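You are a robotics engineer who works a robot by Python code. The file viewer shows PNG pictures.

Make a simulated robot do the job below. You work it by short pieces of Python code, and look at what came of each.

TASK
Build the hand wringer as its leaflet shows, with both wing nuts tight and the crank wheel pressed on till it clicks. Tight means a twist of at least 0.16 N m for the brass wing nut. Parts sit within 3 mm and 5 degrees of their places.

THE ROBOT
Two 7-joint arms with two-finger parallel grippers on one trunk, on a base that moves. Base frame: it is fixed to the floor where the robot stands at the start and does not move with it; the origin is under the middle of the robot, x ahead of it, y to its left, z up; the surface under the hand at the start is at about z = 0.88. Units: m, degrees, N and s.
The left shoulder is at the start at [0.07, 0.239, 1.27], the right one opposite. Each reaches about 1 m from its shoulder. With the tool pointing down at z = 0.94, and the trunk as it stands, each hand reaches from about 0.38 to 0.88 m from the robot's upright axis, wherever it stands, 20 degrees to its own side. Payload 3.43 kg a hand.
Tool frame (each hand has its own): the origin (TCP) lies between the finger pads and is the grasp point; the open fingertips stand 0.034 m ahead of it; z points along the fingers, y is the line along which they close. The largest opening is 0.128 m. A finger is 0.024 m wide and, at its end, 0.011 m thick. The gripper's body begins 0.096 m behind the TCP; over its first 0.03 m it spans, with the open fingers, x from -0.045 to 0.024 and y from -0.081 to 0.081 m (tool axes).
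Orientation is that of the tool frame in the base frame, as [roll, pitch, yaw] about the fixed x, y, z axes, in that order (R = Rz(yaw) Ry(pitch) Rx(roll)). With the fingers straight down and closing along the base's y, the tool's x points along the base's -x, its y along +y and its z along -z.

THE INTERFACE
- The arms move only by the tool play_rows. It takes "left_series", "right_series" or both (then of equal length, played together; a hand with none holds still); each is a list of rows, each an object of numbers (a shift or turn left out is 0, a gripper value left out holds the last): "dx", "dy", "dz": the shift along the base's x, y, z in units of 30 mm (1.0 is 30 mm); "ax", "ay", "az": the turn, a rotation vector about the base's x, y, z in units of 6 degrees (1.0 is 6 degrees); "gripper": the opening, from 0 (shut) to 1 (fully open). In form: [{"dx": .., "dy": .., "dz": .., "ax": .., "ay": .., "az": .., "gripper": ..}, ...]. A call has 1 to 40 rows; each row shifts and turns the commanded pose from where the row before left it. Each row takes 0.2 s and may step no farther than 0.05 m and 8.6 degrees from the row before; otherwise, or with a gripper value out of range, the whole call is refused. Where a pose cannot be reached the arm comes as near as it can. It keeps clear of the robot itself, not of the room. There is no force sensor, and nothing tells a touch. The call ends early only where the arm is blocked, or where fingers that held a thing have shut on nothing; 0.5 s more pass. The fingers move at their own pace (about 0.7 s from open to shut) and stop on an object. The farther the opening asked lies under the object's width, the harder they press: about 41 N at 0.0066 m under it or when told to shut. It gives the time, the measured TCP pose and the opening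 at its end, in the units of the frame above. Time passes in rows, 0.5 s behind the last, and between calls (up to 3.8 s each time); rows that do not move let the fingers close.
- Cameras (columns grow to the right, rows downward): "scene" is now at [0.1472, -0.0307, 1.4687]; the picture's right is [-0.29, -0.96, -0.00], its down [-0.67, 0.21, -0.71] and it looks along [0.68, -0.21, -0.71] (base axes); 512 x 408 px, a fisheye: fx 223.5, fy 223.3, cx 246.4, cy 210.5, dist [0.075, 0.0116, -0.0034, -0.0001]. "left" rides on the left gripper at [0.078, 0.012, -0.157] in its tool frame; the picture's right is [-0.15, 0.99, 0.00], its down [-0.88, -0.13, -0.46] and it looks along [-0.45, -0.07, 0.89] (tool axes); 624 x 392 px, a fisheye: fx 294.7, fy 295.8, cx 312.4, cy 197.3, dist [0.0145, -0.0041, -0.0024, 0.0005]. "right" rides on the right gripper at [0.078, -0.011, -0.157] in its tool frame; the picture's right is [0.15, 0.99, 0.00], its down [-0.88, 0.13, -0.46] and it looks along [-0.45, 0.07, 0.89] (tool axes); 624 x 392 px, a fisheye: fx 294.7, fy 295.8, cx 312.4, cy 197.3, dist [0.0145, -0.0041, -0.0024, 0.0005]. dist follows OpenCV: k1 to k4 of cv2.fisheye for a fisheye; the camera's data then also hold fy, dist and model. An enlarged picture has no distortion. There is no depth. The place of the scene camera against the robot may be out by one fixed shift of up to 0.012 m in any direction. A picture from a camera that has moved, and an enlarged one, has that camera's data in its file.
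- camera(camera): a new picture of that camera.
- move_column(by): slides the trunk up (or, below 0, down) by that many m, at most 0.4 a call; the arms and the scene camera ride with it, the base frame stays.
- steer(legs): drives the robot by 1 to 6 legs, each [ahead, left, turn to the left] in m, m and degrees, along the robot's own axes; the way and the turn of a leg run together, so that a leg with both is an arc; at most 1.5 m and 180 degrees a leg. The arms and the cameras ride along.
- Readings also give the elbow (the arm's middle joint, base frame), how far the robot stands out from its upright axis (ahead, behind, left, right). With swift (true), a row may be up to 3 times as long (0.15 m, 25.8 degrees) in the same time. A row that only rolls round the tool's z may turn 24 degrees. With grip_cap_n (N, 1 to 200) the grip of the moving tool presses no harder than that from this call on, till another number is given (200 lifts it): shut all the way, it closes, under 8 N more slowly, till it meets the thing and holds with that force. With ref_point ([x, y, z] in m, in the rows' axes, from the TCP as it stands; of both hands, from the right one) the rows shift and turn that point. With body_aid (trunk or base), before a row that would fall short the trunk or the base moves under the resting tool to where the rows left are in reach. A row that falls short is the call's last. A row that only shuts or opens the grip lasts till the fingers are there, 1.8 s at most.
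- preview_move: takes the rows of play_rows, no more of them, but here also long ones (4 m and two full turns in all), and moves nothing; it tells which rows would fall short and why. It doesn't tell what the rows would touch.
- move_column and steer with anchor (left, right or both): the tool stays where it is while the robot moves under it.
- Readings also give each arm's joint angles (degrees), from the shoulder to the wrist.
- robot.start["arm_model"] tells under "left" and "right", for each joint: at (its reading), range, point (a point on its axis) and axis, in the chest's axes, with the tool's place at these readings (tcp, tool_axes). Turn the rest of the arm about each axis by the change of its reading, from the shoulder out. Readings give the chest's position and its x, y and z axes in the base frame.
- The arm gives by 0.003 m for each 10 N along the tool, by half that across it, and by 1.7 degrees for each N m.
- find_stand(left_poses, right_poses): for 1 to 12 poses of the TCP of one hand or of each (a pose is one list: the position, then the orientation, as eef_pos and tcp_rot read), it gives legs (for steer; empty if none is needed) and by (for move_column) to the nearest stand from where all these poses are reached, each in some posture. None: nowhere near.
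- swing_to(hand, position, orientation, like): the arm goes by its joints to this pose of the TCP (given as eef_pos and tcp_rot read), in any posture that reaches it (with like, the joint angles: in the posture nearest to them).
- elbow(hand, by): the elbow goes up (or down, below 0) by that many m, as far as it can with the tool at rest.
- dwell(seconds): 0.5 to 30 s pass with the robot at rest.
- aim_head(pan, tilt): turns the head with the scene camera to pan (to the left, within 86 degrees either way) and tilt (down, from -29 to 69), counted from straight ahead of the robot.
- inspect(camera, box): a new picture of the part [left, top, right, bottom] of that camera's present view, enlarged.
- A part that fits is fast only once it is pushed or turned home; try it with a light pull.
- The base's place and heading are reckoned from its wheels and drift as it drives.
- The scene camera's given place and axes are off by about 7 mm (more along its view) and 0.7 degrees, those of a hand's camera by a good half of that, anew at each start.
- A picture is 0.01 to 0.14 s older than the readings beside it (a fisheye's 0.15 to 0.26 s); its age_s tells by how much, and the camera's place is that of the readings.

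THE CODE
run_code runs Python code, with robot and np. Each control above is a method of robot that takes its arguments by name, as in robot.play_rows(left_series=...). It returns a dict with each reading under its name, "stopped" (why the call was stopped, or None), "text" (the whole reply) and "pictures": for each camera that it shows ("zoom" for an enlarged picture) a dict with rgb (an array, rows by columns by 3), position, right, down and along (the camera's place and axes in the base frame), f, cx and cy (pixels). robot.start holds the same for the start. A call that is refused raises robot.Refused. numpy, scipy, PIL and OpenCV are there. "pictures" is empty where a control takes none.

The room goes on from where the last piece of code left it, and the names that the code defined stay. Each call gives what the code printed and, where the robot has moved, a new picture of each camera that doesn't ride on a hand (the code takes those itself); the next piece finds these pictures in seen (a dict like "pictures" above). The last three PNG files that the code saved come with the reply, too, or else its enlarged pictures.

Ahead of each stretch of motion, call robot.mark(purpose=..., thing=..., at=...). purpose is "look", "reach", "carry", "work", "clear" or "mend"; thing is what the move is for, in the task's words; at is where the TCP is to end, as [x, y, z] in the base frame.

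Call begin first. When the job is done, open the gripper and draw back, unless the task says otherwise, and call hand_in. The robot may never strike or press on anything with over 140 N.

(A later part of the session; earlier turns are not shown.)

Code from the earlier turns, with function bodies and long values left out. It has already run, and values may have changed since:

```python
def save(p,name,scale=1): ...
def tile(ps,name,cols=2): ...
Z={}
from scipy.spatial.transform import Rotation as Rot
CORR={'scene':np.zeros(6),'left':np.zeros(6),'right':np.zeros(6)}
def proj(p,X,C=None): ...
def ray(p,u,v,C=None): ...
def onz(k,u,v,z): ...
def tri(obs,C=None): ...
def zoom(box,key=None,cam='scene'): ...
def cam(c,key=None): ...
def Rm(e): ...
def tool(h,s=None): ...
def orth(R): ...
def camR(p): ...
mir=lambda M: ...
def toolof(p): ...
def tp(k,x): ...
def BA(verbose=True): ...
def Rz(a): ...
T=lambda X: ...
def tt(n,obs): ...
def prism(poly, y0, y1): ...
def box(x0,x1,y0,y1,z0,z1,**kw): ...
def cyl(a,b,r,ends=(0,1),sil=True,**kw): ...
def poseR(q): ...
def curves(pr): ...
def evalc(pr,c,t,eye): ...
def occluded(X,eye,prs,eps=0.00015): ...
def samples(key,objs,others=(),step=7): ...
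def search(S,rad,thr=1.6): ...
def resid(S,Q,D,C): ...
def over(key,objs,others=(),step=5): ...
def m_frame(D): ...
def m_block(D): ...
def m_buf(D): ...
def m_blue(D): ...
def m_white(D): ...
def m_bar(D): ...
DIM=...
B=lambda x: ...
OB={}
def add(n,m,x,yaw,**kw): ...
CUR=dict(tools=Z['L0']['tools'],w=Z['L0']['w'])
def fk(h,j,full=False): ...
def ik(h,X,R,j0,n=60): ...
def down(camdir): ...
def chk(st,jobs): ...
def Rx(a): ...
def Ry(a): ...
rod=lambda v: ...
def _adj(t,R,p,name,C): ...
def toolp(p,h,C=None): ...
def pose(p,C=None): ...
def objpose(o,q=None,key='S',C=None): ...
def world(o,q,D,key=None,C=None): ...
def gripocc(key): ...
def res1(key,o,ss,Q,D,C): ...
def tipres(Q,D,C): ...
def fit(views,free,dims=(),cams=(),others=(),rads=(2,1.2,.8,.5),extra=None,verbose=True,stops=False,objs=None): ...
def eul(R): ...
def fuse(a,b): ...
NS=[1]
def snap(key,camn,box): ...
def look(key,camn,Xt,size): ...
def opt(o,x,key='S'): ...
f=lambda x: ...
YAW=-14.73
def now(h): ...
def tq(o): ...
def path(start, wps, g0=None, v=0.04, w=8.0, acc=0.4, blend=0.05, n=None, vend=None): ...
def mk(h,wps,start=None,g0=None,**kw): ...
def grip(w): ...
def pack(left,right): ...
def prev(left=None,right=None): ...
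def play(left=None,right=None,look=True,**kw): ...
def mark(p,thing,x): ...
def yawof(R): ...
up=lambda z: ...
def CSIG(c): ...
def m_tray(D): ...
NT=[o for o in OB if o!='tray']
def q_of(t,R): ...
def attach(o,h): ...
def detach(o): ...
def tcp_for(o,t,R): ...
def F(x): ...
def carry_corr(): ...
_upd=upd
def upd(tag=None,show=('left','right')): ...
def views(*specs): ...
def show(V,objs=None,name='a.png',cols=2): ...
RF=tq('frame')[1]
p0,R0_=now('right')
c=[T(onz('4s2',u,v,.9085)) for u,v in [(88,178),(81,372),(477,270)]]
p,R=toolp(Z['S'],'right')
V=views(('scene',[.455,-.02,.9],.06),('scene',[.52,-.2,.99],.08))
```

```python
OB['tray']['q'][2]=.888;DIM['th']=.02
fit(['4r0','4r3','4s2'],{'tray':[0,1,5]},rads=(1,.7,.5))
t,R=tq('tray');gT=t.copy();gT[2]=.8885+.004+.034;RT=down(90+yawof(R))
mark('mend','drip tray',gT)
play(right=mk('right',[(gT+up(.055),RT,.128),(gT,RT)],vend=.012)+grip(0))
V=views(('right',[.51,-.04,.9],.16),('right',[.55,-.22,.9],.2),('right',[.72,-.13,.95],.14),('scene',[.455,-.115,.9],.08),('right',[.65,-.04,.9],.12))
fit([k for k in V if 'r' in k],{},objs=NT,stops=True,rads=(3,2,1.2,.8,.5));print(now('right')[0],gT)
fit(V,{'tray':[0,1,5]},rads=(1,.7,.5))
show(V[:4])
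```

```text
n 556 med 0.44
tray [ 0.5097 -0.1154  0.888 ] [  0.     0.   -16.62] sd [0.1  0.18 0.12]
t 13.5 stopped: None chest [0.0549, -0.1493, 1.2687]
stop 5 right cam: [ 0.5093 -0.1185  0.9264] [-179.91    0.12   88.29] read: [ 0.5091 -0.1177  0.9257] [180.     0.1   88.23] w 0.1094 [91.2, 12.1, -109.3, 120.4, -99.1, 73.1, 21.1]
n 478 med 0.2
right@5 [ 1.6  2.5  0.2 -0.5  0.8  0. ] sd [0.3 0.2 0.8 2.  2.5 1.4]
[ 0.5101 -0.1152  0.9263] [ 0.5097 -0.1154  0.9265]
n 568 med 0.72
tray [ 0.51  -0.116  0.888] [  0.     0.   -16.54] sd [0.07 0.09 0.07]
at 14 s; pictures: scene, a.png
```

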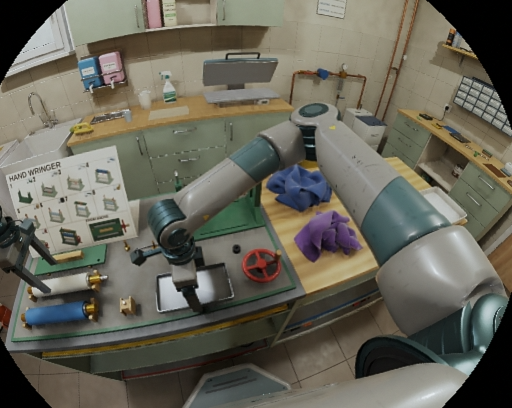

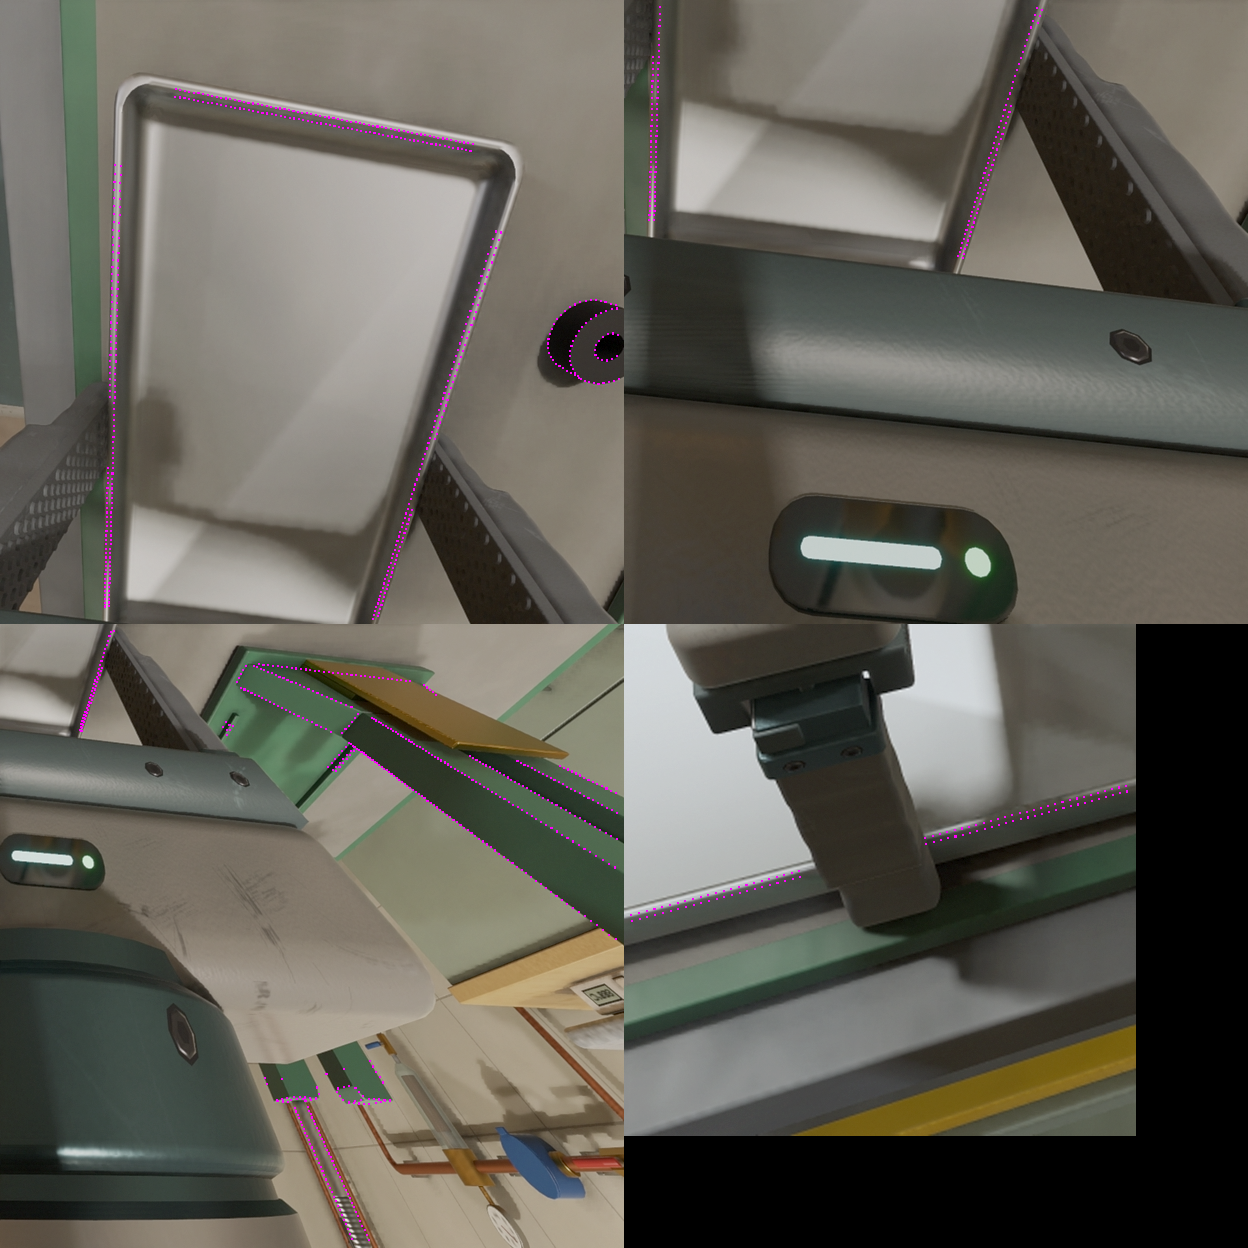

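```python
OB['tray']['q'][:3]=B([.51,-.1148,.8888])
attach('tray','right')
p0,R0_=now('right')
mark('carry','drip tray',tcp_for('tray',F([0,0,0]),RF)[0])
play(right=mk('right',[(p0+up(.025),)],v=.01))
V=views(('right',[.51,-.04,.925],.16),('right',[.55,-.22,.925],.2),('scene',[.51,-.114,.92],.26),('scene',[.455,-.115,.925],.08))
show(V[:4])
```

```text
t 14.9 stopped: None chest [0.055, -0.1493, 1.2687]
stop 6 right cam: [ 0.507  -0.1193  0.9529] [-179.9     0.24   88.1 ] read: [ 0.5077 -0.1178  0.9518] [-179.9     0.2    88.13] w 0.1094 [93.3, 12.5, -107.3, 121.6, -96.1, 74.4, 21.0]
at 15 s; pictures: scene, a.png
```

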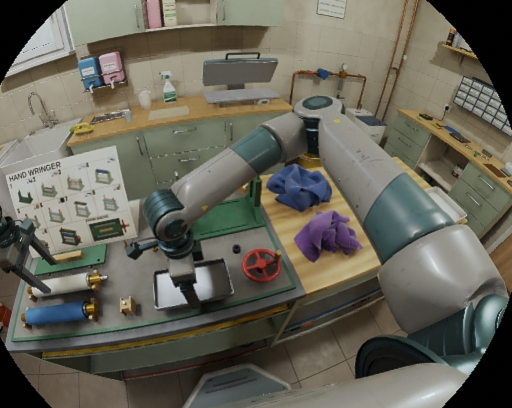

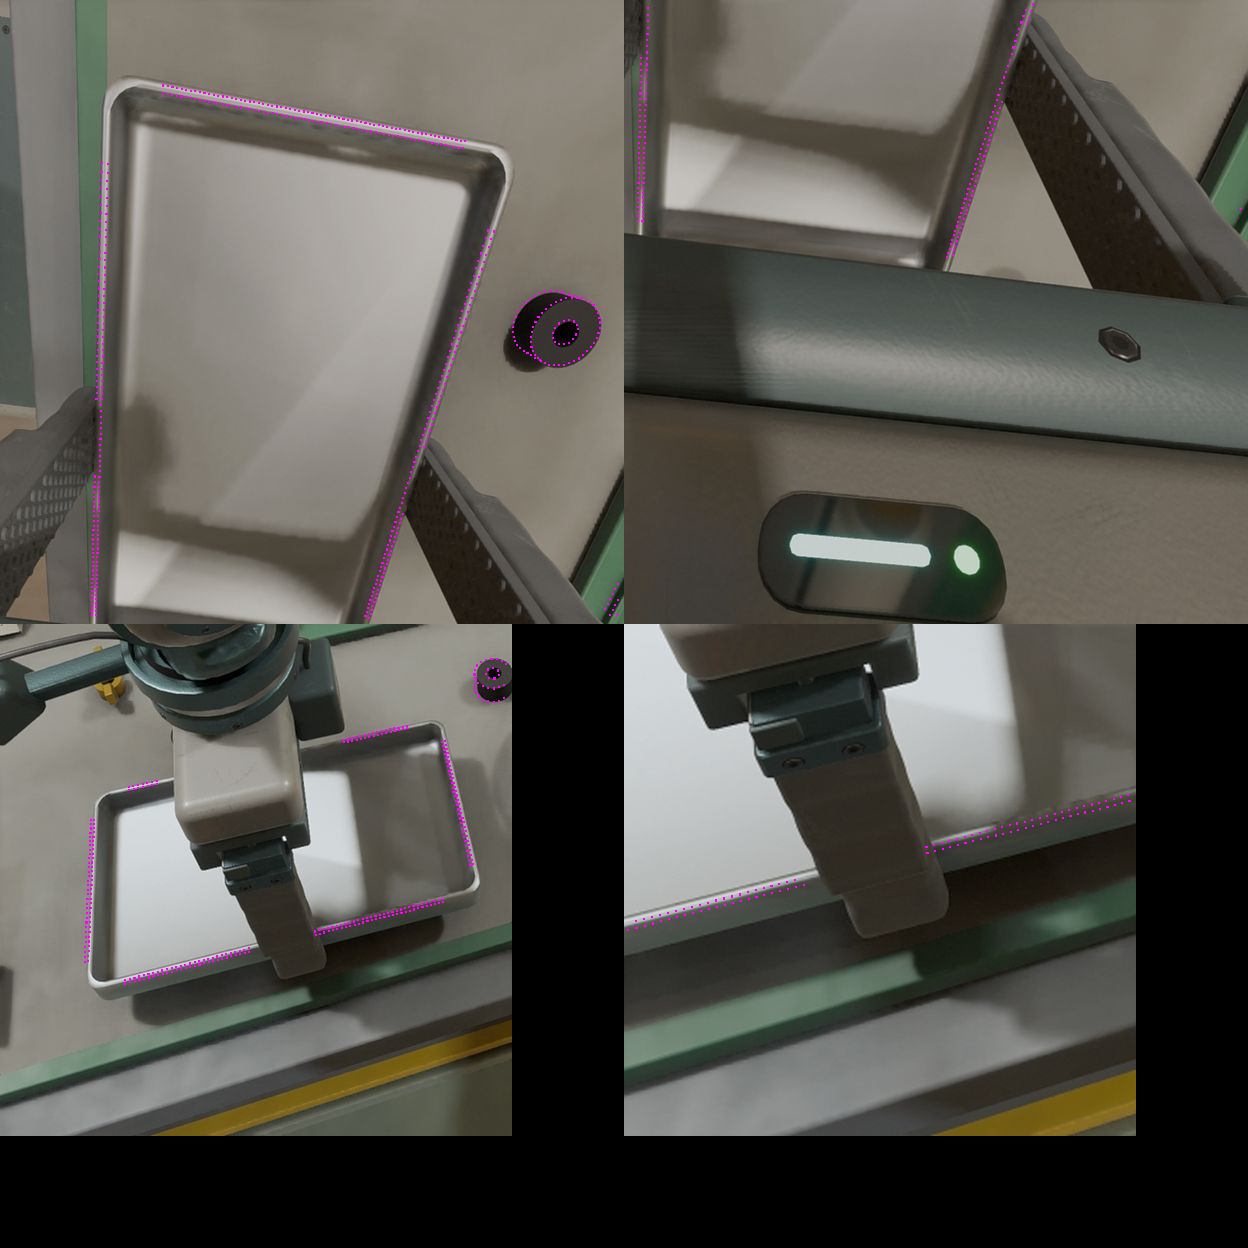

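```python
p,R=tcp_for('tray',F([-.102,0,.068]),RF);p0,R0_=now('right')
play(right=mk('right',[([p0[0]+.005,p0[1]-.01,p[2]],),(p+[-.04,0,0],R),(p,R)],v=.03,acc=.3))
V=views(('right',F([-.03,.11,.08]),.14),('right',F([-.02,-.05,.03]),.16),('right',F([-.1,.06,.08]),.15),('scene',F([-.05,-.1,.1]),.24),('scene',F([-.05,.115,.1]),.24))
fit(V,{},objs=NT,others=['tray'],stops=True,rads=(3,2,1.2,.8,.5));print(now('right')[0],p)
def inF(o):
    t,R=tq(o);tf,Rf=tq('frame');return (Rf.T@(t-tf)*1000).round(1),q_of(t,Rf.T@R)[3:].round(2)
print(inF('tray'))
show(V[:4])
```

```text
t 17.6 stopped: None chest [0.0547, -0.1495, 1.2668]
stop 7 right cam: [ 0.6387 -0.2481  1.0046] [179.85   0.12  89.65] read: [ 0.6411 -0.2475  1.0064] [179.8    0.2   89.63] w 0.1094 [98.8, 30.4, -105.7, 110.3, -87.1, 76.9, -11.4]
n 1326 med 0.25
right@7 [ 1.6  3.4 -1.4 -1.8  2.6  1.3] sd [0.2 0.1 0.2 0.9 1.1 1.1]
scene@7 [ 0.2  1.5  0.1 -0.3 -0.   2.3] sd [1.1 1.4 1.  1.6 1.7 1.9]
[ 0.6406 -0.2441  1.0041] [ 0.641  -0.2446  1.0058]
(array([-102.3,    0.4,   66.3]), array([-0.15, -0.14, -0.35]))
at 18 s; pictures: scene, a.png
```

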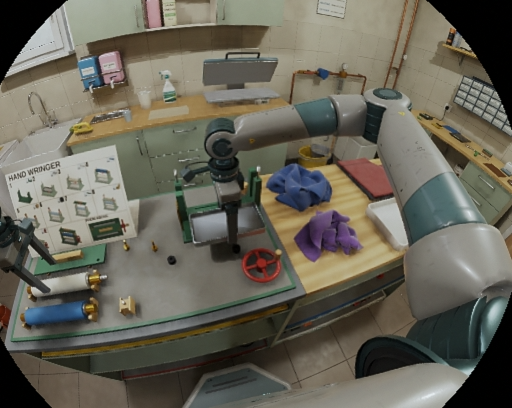

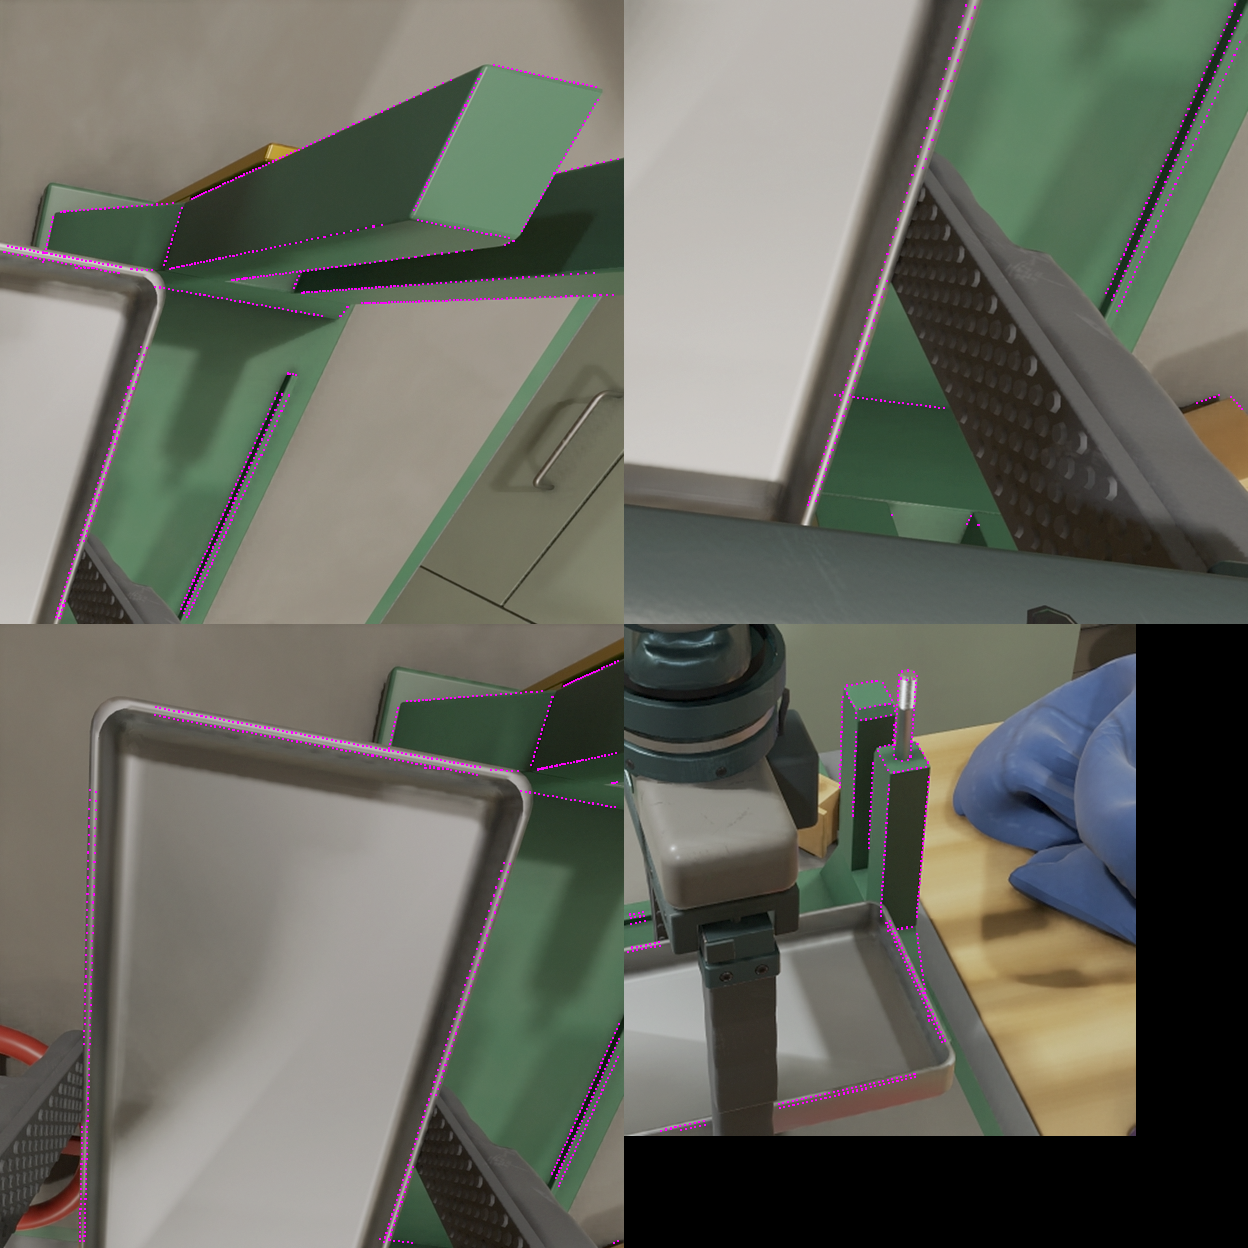

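```python
print(OB['tray']['q'])
p,R=tcp_for('tray',F([0,0,.008]),RF)
play(right=mk('right',[(p+up(.05),R),(p,R)],v=.025,acc=.3,vend=.01))
V=views(('right',F([0,.1,.04]),.12),('right',F([.05,0,.01]),.14),('right',F([-.05,0,.01]),.14),('scene',F([-.03,-.08,.05]),.2),('scene',F([-.03,.08,.05]),.2))
fit(V,{},objs=NT,others=['tray'],stops=True,rads=(2,1.2,.8,.5));print(now('right')[0],p)
print(inF('tray'))
show(V,cols=3)
```

```text
[ 0.0005 -0.      0.0375  0.      0.      0.    ]
t 20.3 stopped: None chest [0.056, -0.1488, 1.2669]
stop 8 right cam: [ 0.742  -0.248   0.9456] [179.69  -0.26  90.45] read: [ 0.744  -0.2484  0.9477] [179.7   -0.2   90.63] w 0.1094 [92.3, 24.6, -106.4, 87.8, -87.6, 74.0, -28.2]
n 1242 med 0.41
right@8 [2.2 2.5 0.2 1.9 0.3 2.6] sd [0.1 0.1 0.2 1.5 1.6 0.8]
scene@8 [ 0.   1.3  0.2 -0.2 -0.4  2.2] sd [0.8 0.9 0.8 1.  1.5 1.2]
[ 0.7445 -0.2452  0.9469] [ 0.743  -0.2446  0.9458]
(array([ 1.7, -0.3,  9.1]), array([ 0.48, -0.34,  0.62]))
at 20 s; pictures: scene, a.png
```

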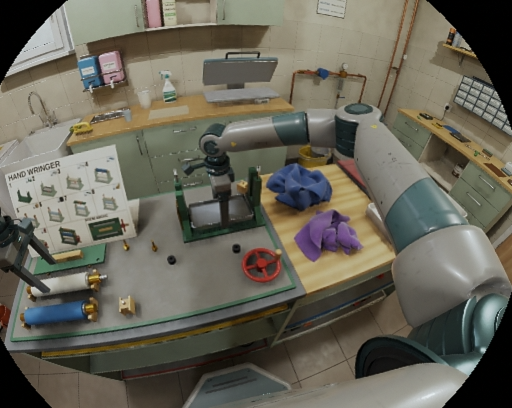

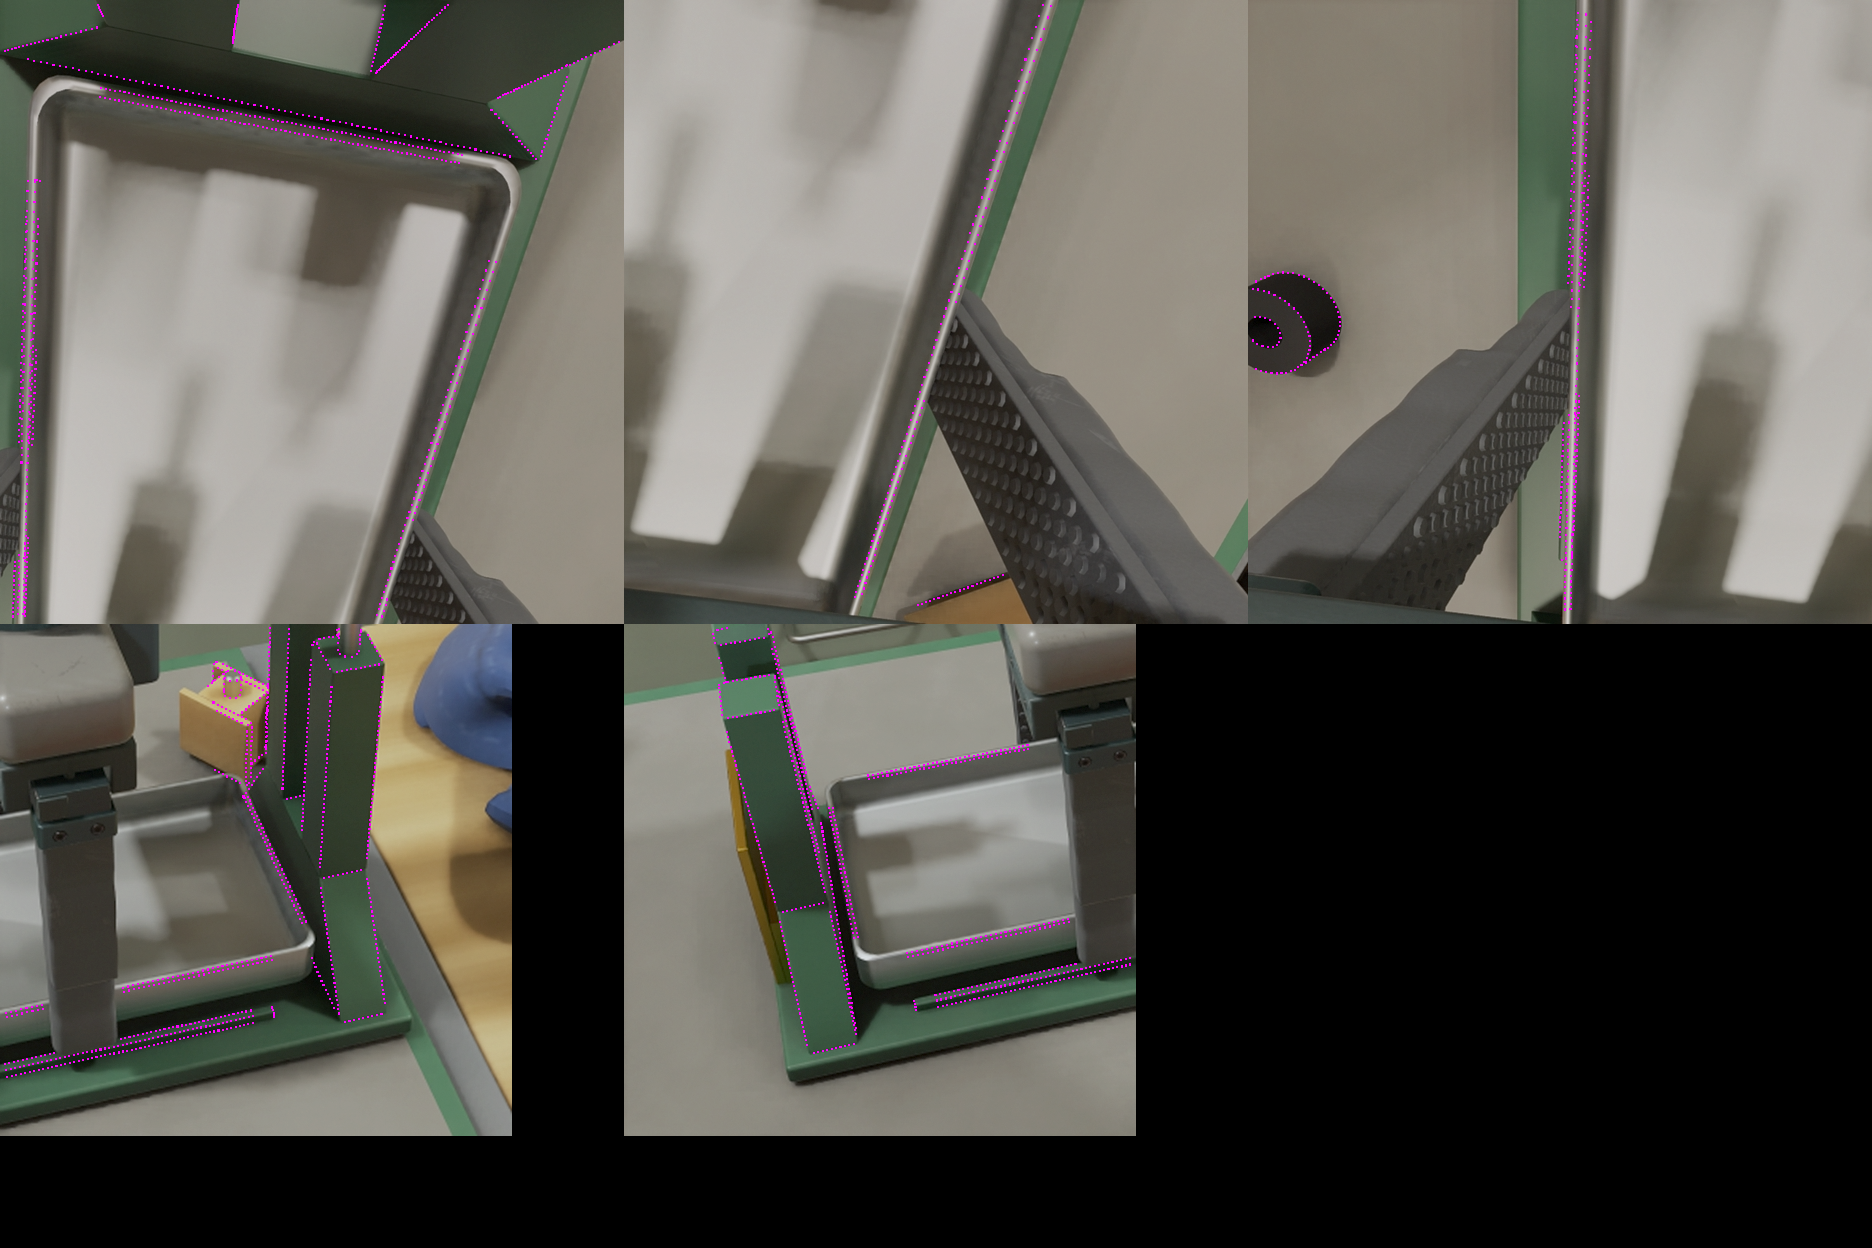

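```python
p,R=tcp_for('tray',F([0,0,.0012]),RF)
mark('carry','drip tray',p)
play(right=mk('right',[(p+up(.005),R),(p,R)],v=.005))
V=views(('right',F([0,.1,.04]),.12),('right',F([-.05,0,.01]),.14),('right',F([.05,0,.01]),.14))
fit(V,{},objs=NT,others=['tray'],stops=True,rads=(2,1.2,.8,.5));e=inF('tray');print(e)
if abs(e[0][0])<1.5 and e[0][2]<2.8:
    detach('tray')
    WAIT=np.array([.72,-.55,1.1]);p,R=now('right')
    mark('clear','drip tray',WAIT)
    rr=grip(.124)+mk('right',[(p+up(.08),R,.124),(p+up(.225),R),([.73,-.42,1.165],),(WAIT,down(0),.06)],g0=.124,v=.045)
    prev(right=rr)
    play(right=rr)
    V=views(('right',F([0,-.115,.1]),.2),('right',F([0,0.04,.05]),.26),('scene',F([0,0,.06]),.3),('right',[.855,-.357,.91],.1))
    show(V)
```

```text
t 21.4 stopped: None chest [0.0536, -0.1487, 1.2666]
stop 9 right cam: [ 0.7418 -0.2468  0.9424] [-179.94    0.04   89.95] read: [ 0.7426 -0.2477  0.9425] [-179.9    -0.     89.93] w 0.1094 [91.9, 24.1, -106.6, 87.2, -87.6, 74.2, -27.7]
n 543 med 0.27
right@9 [ 2.   2.7 -2.8  2.1  0.8  2.7] sd [0.1 0.1 0.2 1.7 2.2 0.9]
(array([0.4, 0.6, 1.8]), array([0.23, 0.08, 0.02]))
0 20 every row is in reach
t 27.1 stopped: None chest [0.0535, -0.151, 1.2679]
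stop 10 right cam: [ 0.7177 -0.5534  1.0984] [-179.67    0.47   -0.25] read: [ 0.7174 -0.5531  1.0998] [-179.7     0.5    -0.17] w 0.0606 [110.3, 54.6, -110.5, 89.2, -77.9, 86.6, 31.9]
at 27 s; pictures: scene, a.png
```

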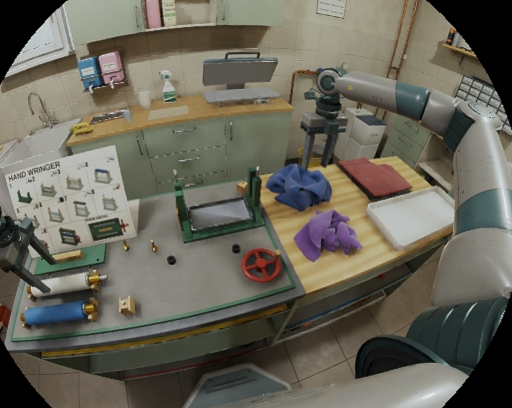

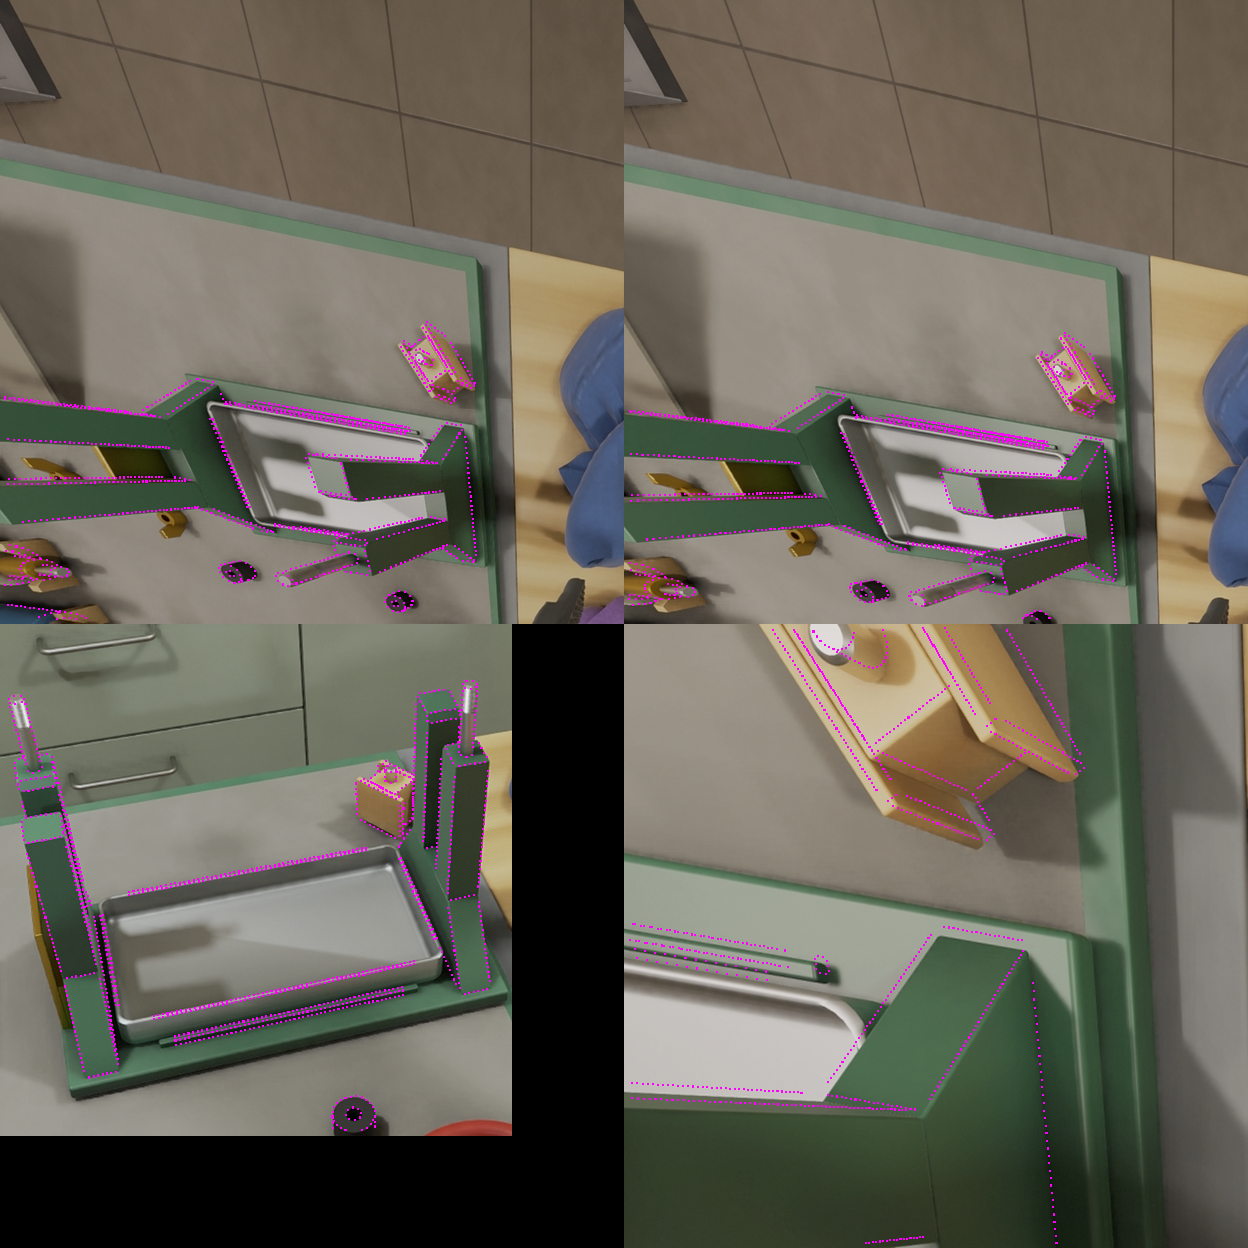

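```python
V+=views(('right',F([0,-.115,.15]),.07),('right',F([0,.1,.03]),.12),('scene',F([0,-.1,.05]),.16),('scene',F([0,.1,.05]),.16))
fit(V,{},objs=NT,others=['tray'],stops=True,rads=(3,2,1.2,.8,.5))
OB['tray']['q']=np.r_[B(F([0,0,0])),0,0,YAW]
fit(V,{'tray':range(6)},others=['frame'],rads=(1.2,.8,.5));print(inF('tray'))
VL=views(('left',[.55,.19,.91],.14),('left',[.68,.2,.91],.14),('left',[.6,.38,.9],.16))
fit(VL,{},objs=['white','blue','bar'],stops=True);print(now('left')[0])
t,R=tq('white');gW=t+R@[0,-.005,0]+up(.015);RW=down(-90+yawof(R))
mark('reach','white lower roller',gW)
play(left=mk('left',[(gW+up(.045),RW,.074),(gW,RW)],v=.03,vend=.012)+grip(0))
VL=views(('left',[.588,.19,.91],.10),('left',[.68,.2,.91],.12),('left',[.6,.36,.9],.16),('left',[.5,.2,.91],.1),('scene',[.588,.28,.92],.34))
fit(VL,{},objs=['blue','bar'],others=['white'],stops=True);print(now('left')[0],gW)
fit(VL,{'white':[0,1,2,3,5]},others=['blue','bar'])
show([VL[i] for i in(0,1,2,4)])
```

```text
n 4667 med 0.42
right@10 [3.3 0.5 0.3 1.8 3.  3.4] sd [0.1 0.1 0.2 0.5 0.5 0.4]
scene@10 [ 0.1  1.2 -0.1 -0.6 -0.4  2.5] sd [0.6 0.6 0.6 0.7 1.1 0.8]
n 868 med 0.45
tray [ 0.7426 -0.2438  0.9004] [  0.07   0.53 -14.73] sd [0.09 0.13 0.13 0.13 0.14 0.08]
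(array([-0.3,  0.3,  0.1]), array([0.07, 0.53, 0.  ]))
n 635 med 0.32
left@10 [ 0.9  1.7 -1.   0.2 -2.5  0.7] sd [0.2 0.2 0.1 1.6 1.9 0.6]
[0.5868 0.285  1.0023]
t 30.4 stopped: None chest [0.0536, -0.1513, 1.2679]
stop 11 left cam: [0.5869 0.2784 0.9276] [179.82   0.07 -90.07] read: [0.5873 0.278  0.9277] [179.8    0.1  -90.07] w 0.0475 [81.4, 69.6, -95.9, 115.5, -98.9, 78.8, -42.9]
n 660 med 0.22
left@11 [1.4 0.5 0.8 2.9 3.1 3. ] sd [0.1 0.1 0.2 2.2 2.2 0.8]
scene@11 [-0.3  1.1 -0.1 -0.8 -0.3  1.5] sd [1.6 1.8 2.  2.5 2.4 2.2]
[0.5884 0.2791 0.9284] [0.5881 0.2791 0.9285]
n 320 med 0.28
white [0.5884 0.2844 0.9139] [  0.16   0.   -14.62] sd [0.07 0.12 0.42 0.37 0.08]
at 30 s; pictures: scene, a.png
```

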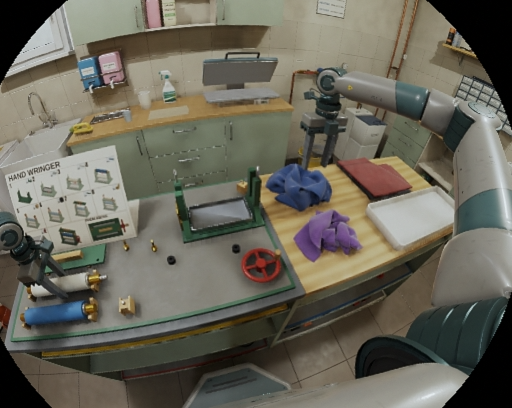

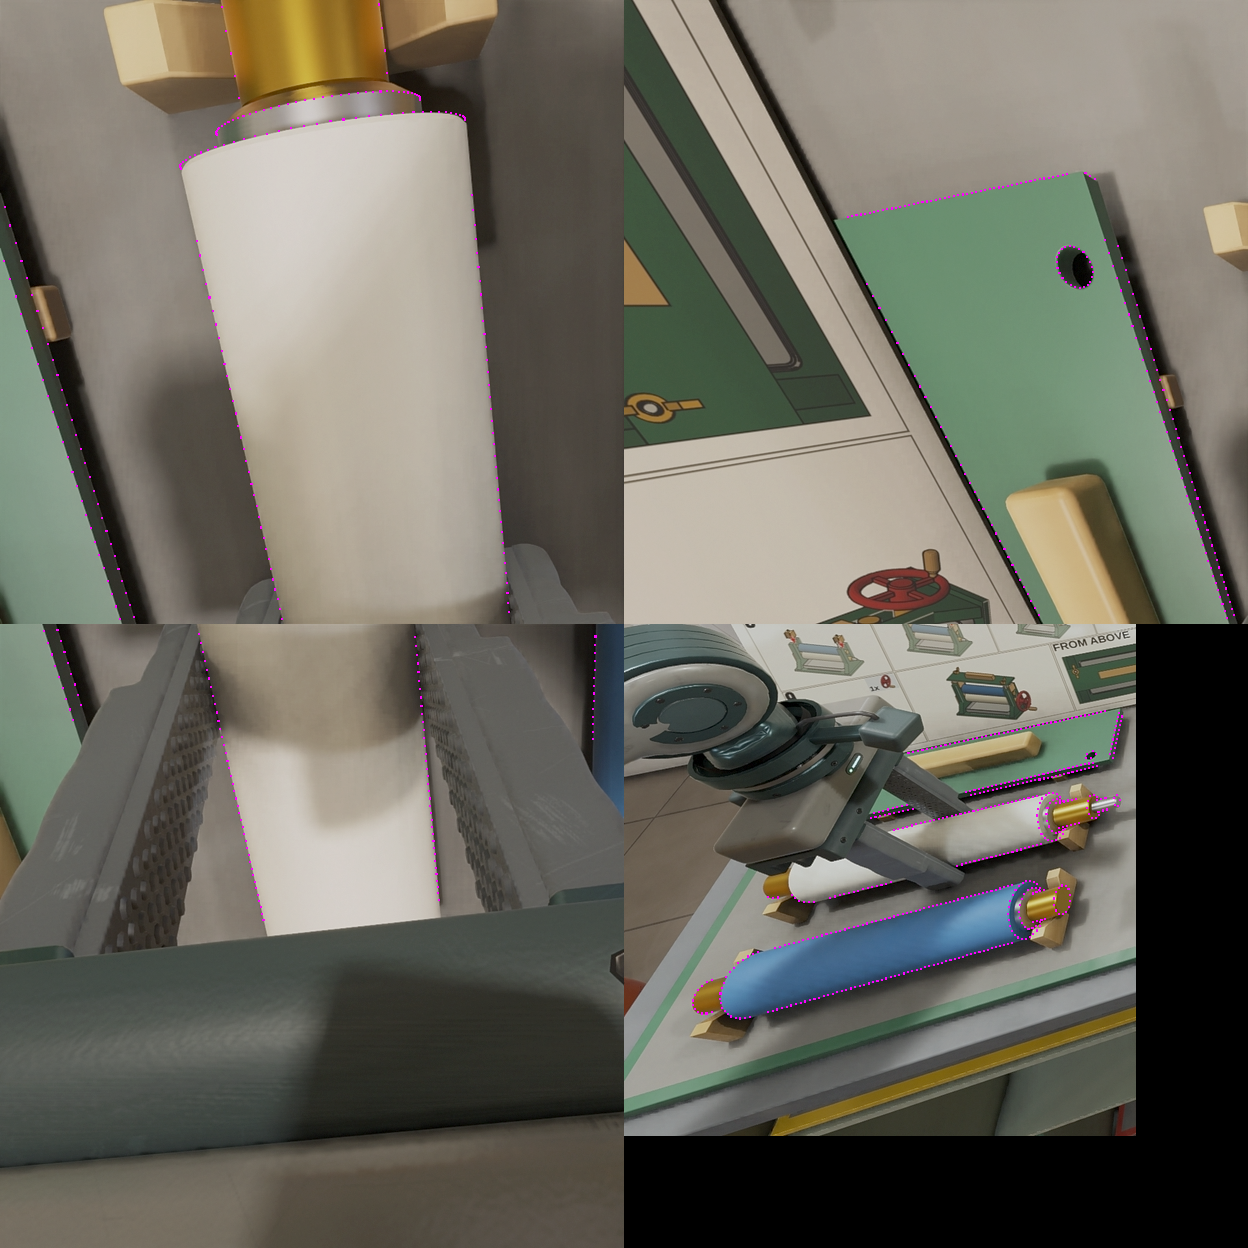

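```python
attach('white','left');print(OB['white']['q'])
p0,R0_=now('left')
mark('carry','white lower roller',tcp_for('white',F([0,0,.062]),RF)[0])
play(left=mk('left',[(p0+up(.015),)],v=.008))
VL=views(('left',[.588,.19,.925],.10),('left',[.68,.2,.91],.12),('left',[.6,.34,.92],.16),('left',[.5,.2,.91],.1),('scene',[.588,.38,.92],.16),('scene',[.588,.17,.92],.16))
fit(VL,{},objs=['blue','bar'],others=['white'],stops=True);print(now('left')[0])
fit(VL,{'white':[0,1,2,3,5]},others=['blue','bar'],rads=(4,2,1.2,.8,.5))
show([VL[i] for i in(0,2,4,5)])
```

```text
[-0.0052 -0.0002  0.0145  0.      0.      0.    ]
t 31.7 stopped: None chest [0.0547, -0.1502, 1.2675]
stop 12 left cam: [0.5877 0.2785 0.9427] [179.8    0.07 -90.11] read: [0.5875 0.2777 0.9434] [179.8    0.1  -90.07] w 0.0475 [82.5, 70.1, -95.0, 116.1, -97.6, 80.4, -43.0]
n 807 med 0.22
left@12 [ 1.5  1.7 -1.1  3.1  3.9  3.5] sd [0.2 0.1 0.2 2.2 2.3 0.8]
scene@12 [ 0.6  1.4  0.2 -1.9 -0.3  2.9] sd [0.9 1.1 1.3 1.6 1.5 1.1]
[0.5886 0.2801 0.9419]
n 457 med 0.47
white [-0.0051 -0.0001  0.0154] [ 0.03  0.   -0.04] sd [0.1  0.08 0.26 0.18 0.07]
at 32 s; pictures: scene, a.png
```

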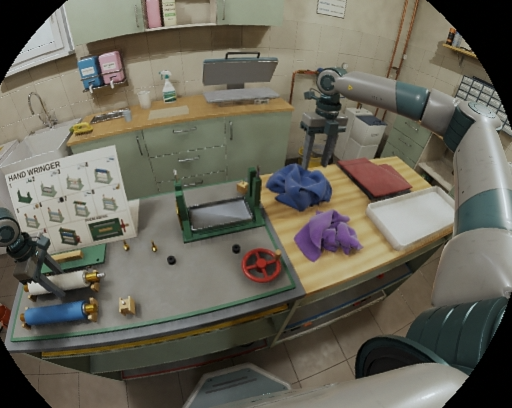

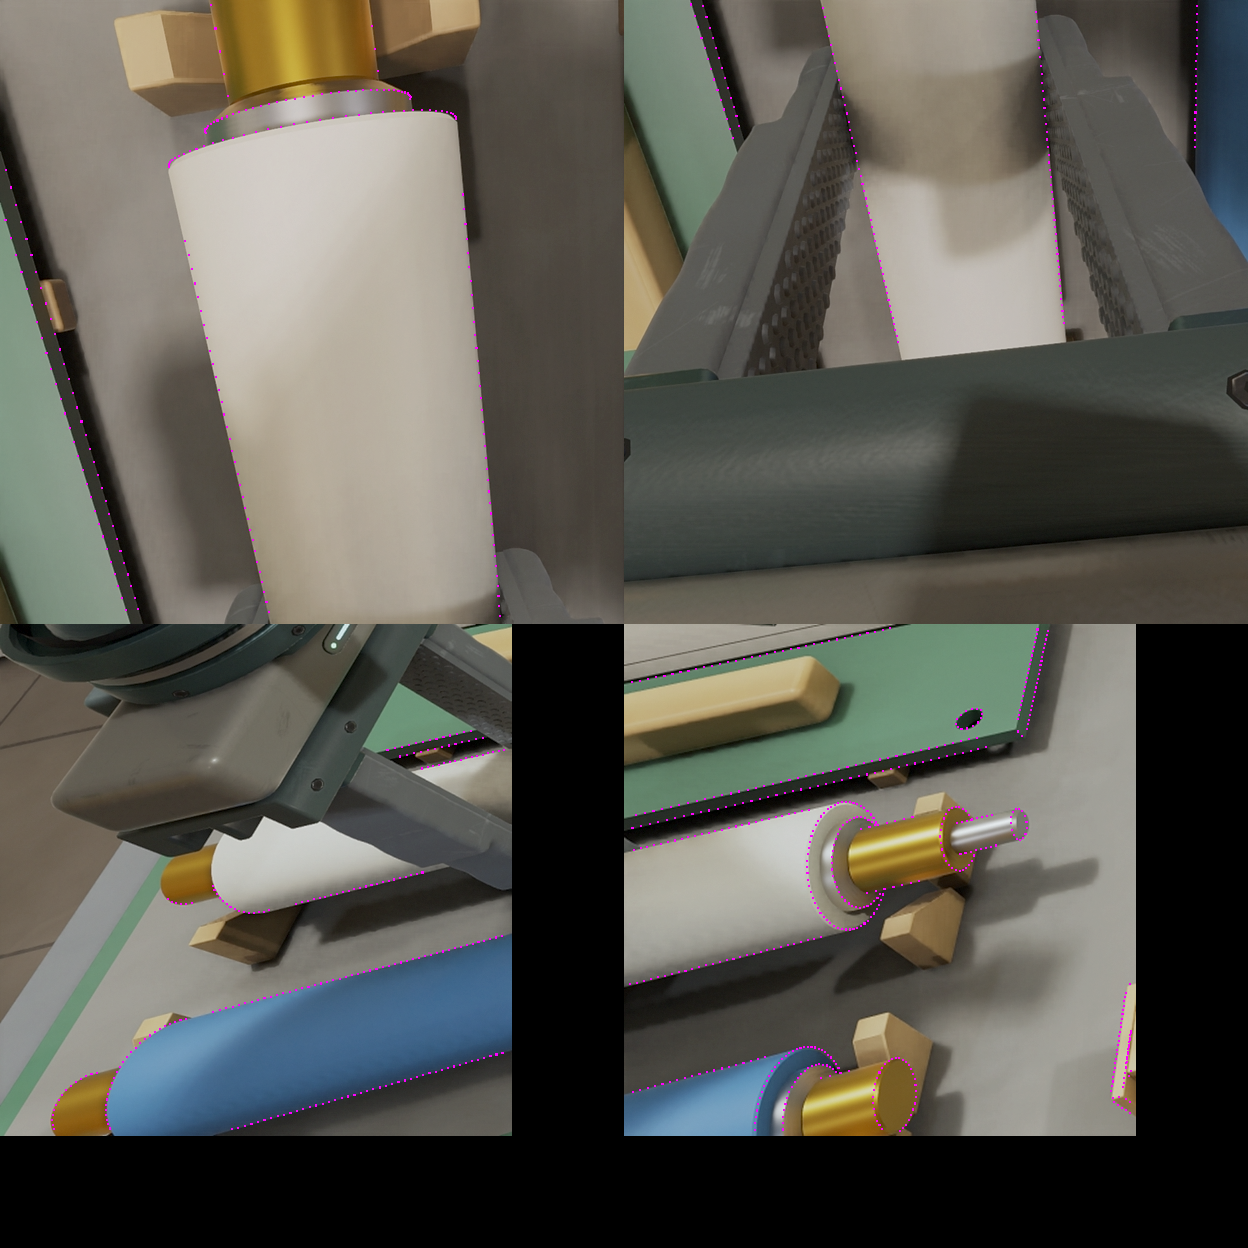

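```python
p,R=tcp_for('white',F([0,0,.178]),RF);p0,R0_=now('left')
lr=mk('left',[(p0+up(.06),),([.61,-.02,p[2]+.06],),([.67,-.2,p[2]+.068],R),(p+up(.068),R),(p,R)],v=.035,acc=.25,vend=.015)
prev(lr)
play(left=lr)
def frviews(z=.16):
    return views(('left',F([0,-.11,z]),.09),('left',F([0,.1,z-.03]),.16),('left',F([0,-.08,.03]),.2),('right',F([0,-.12,z]),.08),('scene',F([0,-.11,z]),.15),('scene',F([0,.11,z]),.15),('scene',F([0,0,.05]),.3),('right',F([0,-.12,.05]),.13))
V=frviews()
fit(V,{},objs=['frame','blk2','bufR'],others=['white','tray'],stops=True,rads=(5,3,2,1.2,.8,.5));print(now('left')[0],p)
fit(V,{'white':[0,1,2,3,5]},others=['frame'],rads=(3,2,1.2,.8,.5));print(inF('white'))
show([V[i] for i in(0,1,3,4,5)],cols=3)
```

```text
26 0 every row is in reach
t 38.0 stopped: None chest [0.0557, -0.1543, 1.2676]
stop 13 left cam: [ 0.7419 -0.2497  1.0951] [179.66   0.12 -90.03] read: [ 0.7422 -0.2513  1.0951] [179.8    0.2  -90.07] w 0.0475 [96.9, -2.8, -90.7, 64.8, -83.3, 91.9, -22.0]
n 3216 med 0.35
left@13 [ 1.  -0.6 -0.6  0.5  0.2  1.5] sd [0.1 0.1 0.3 0.8 0.7 0.7]
right@13 [ 1.6  0.5 -0.3 -0.9 -0.4  0.9] sd [0.1 0.3 0.2 1.1 0.6 0.7]
scene@13 [-0.5  1.   0.2 -0.5 -0.4  2.7] sd [0.6 0.6 0.7 0.8 1.2 0.9]
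[ 0.7432 -0.2509  1.0945] [ 0.7429 -0.2492  1.0938]
n 993 med 0.49
white [-0.0052 -0.0001  0.0142] [-0.07  0.   -0.07] sd [0.06 0.07 0.11 0.06 0.05]
(array([  0.3,  -1.5, 180. ]), array([ 0.07, -0.11, -0.03]))
at 38 s; pictures: scene, a.png
```

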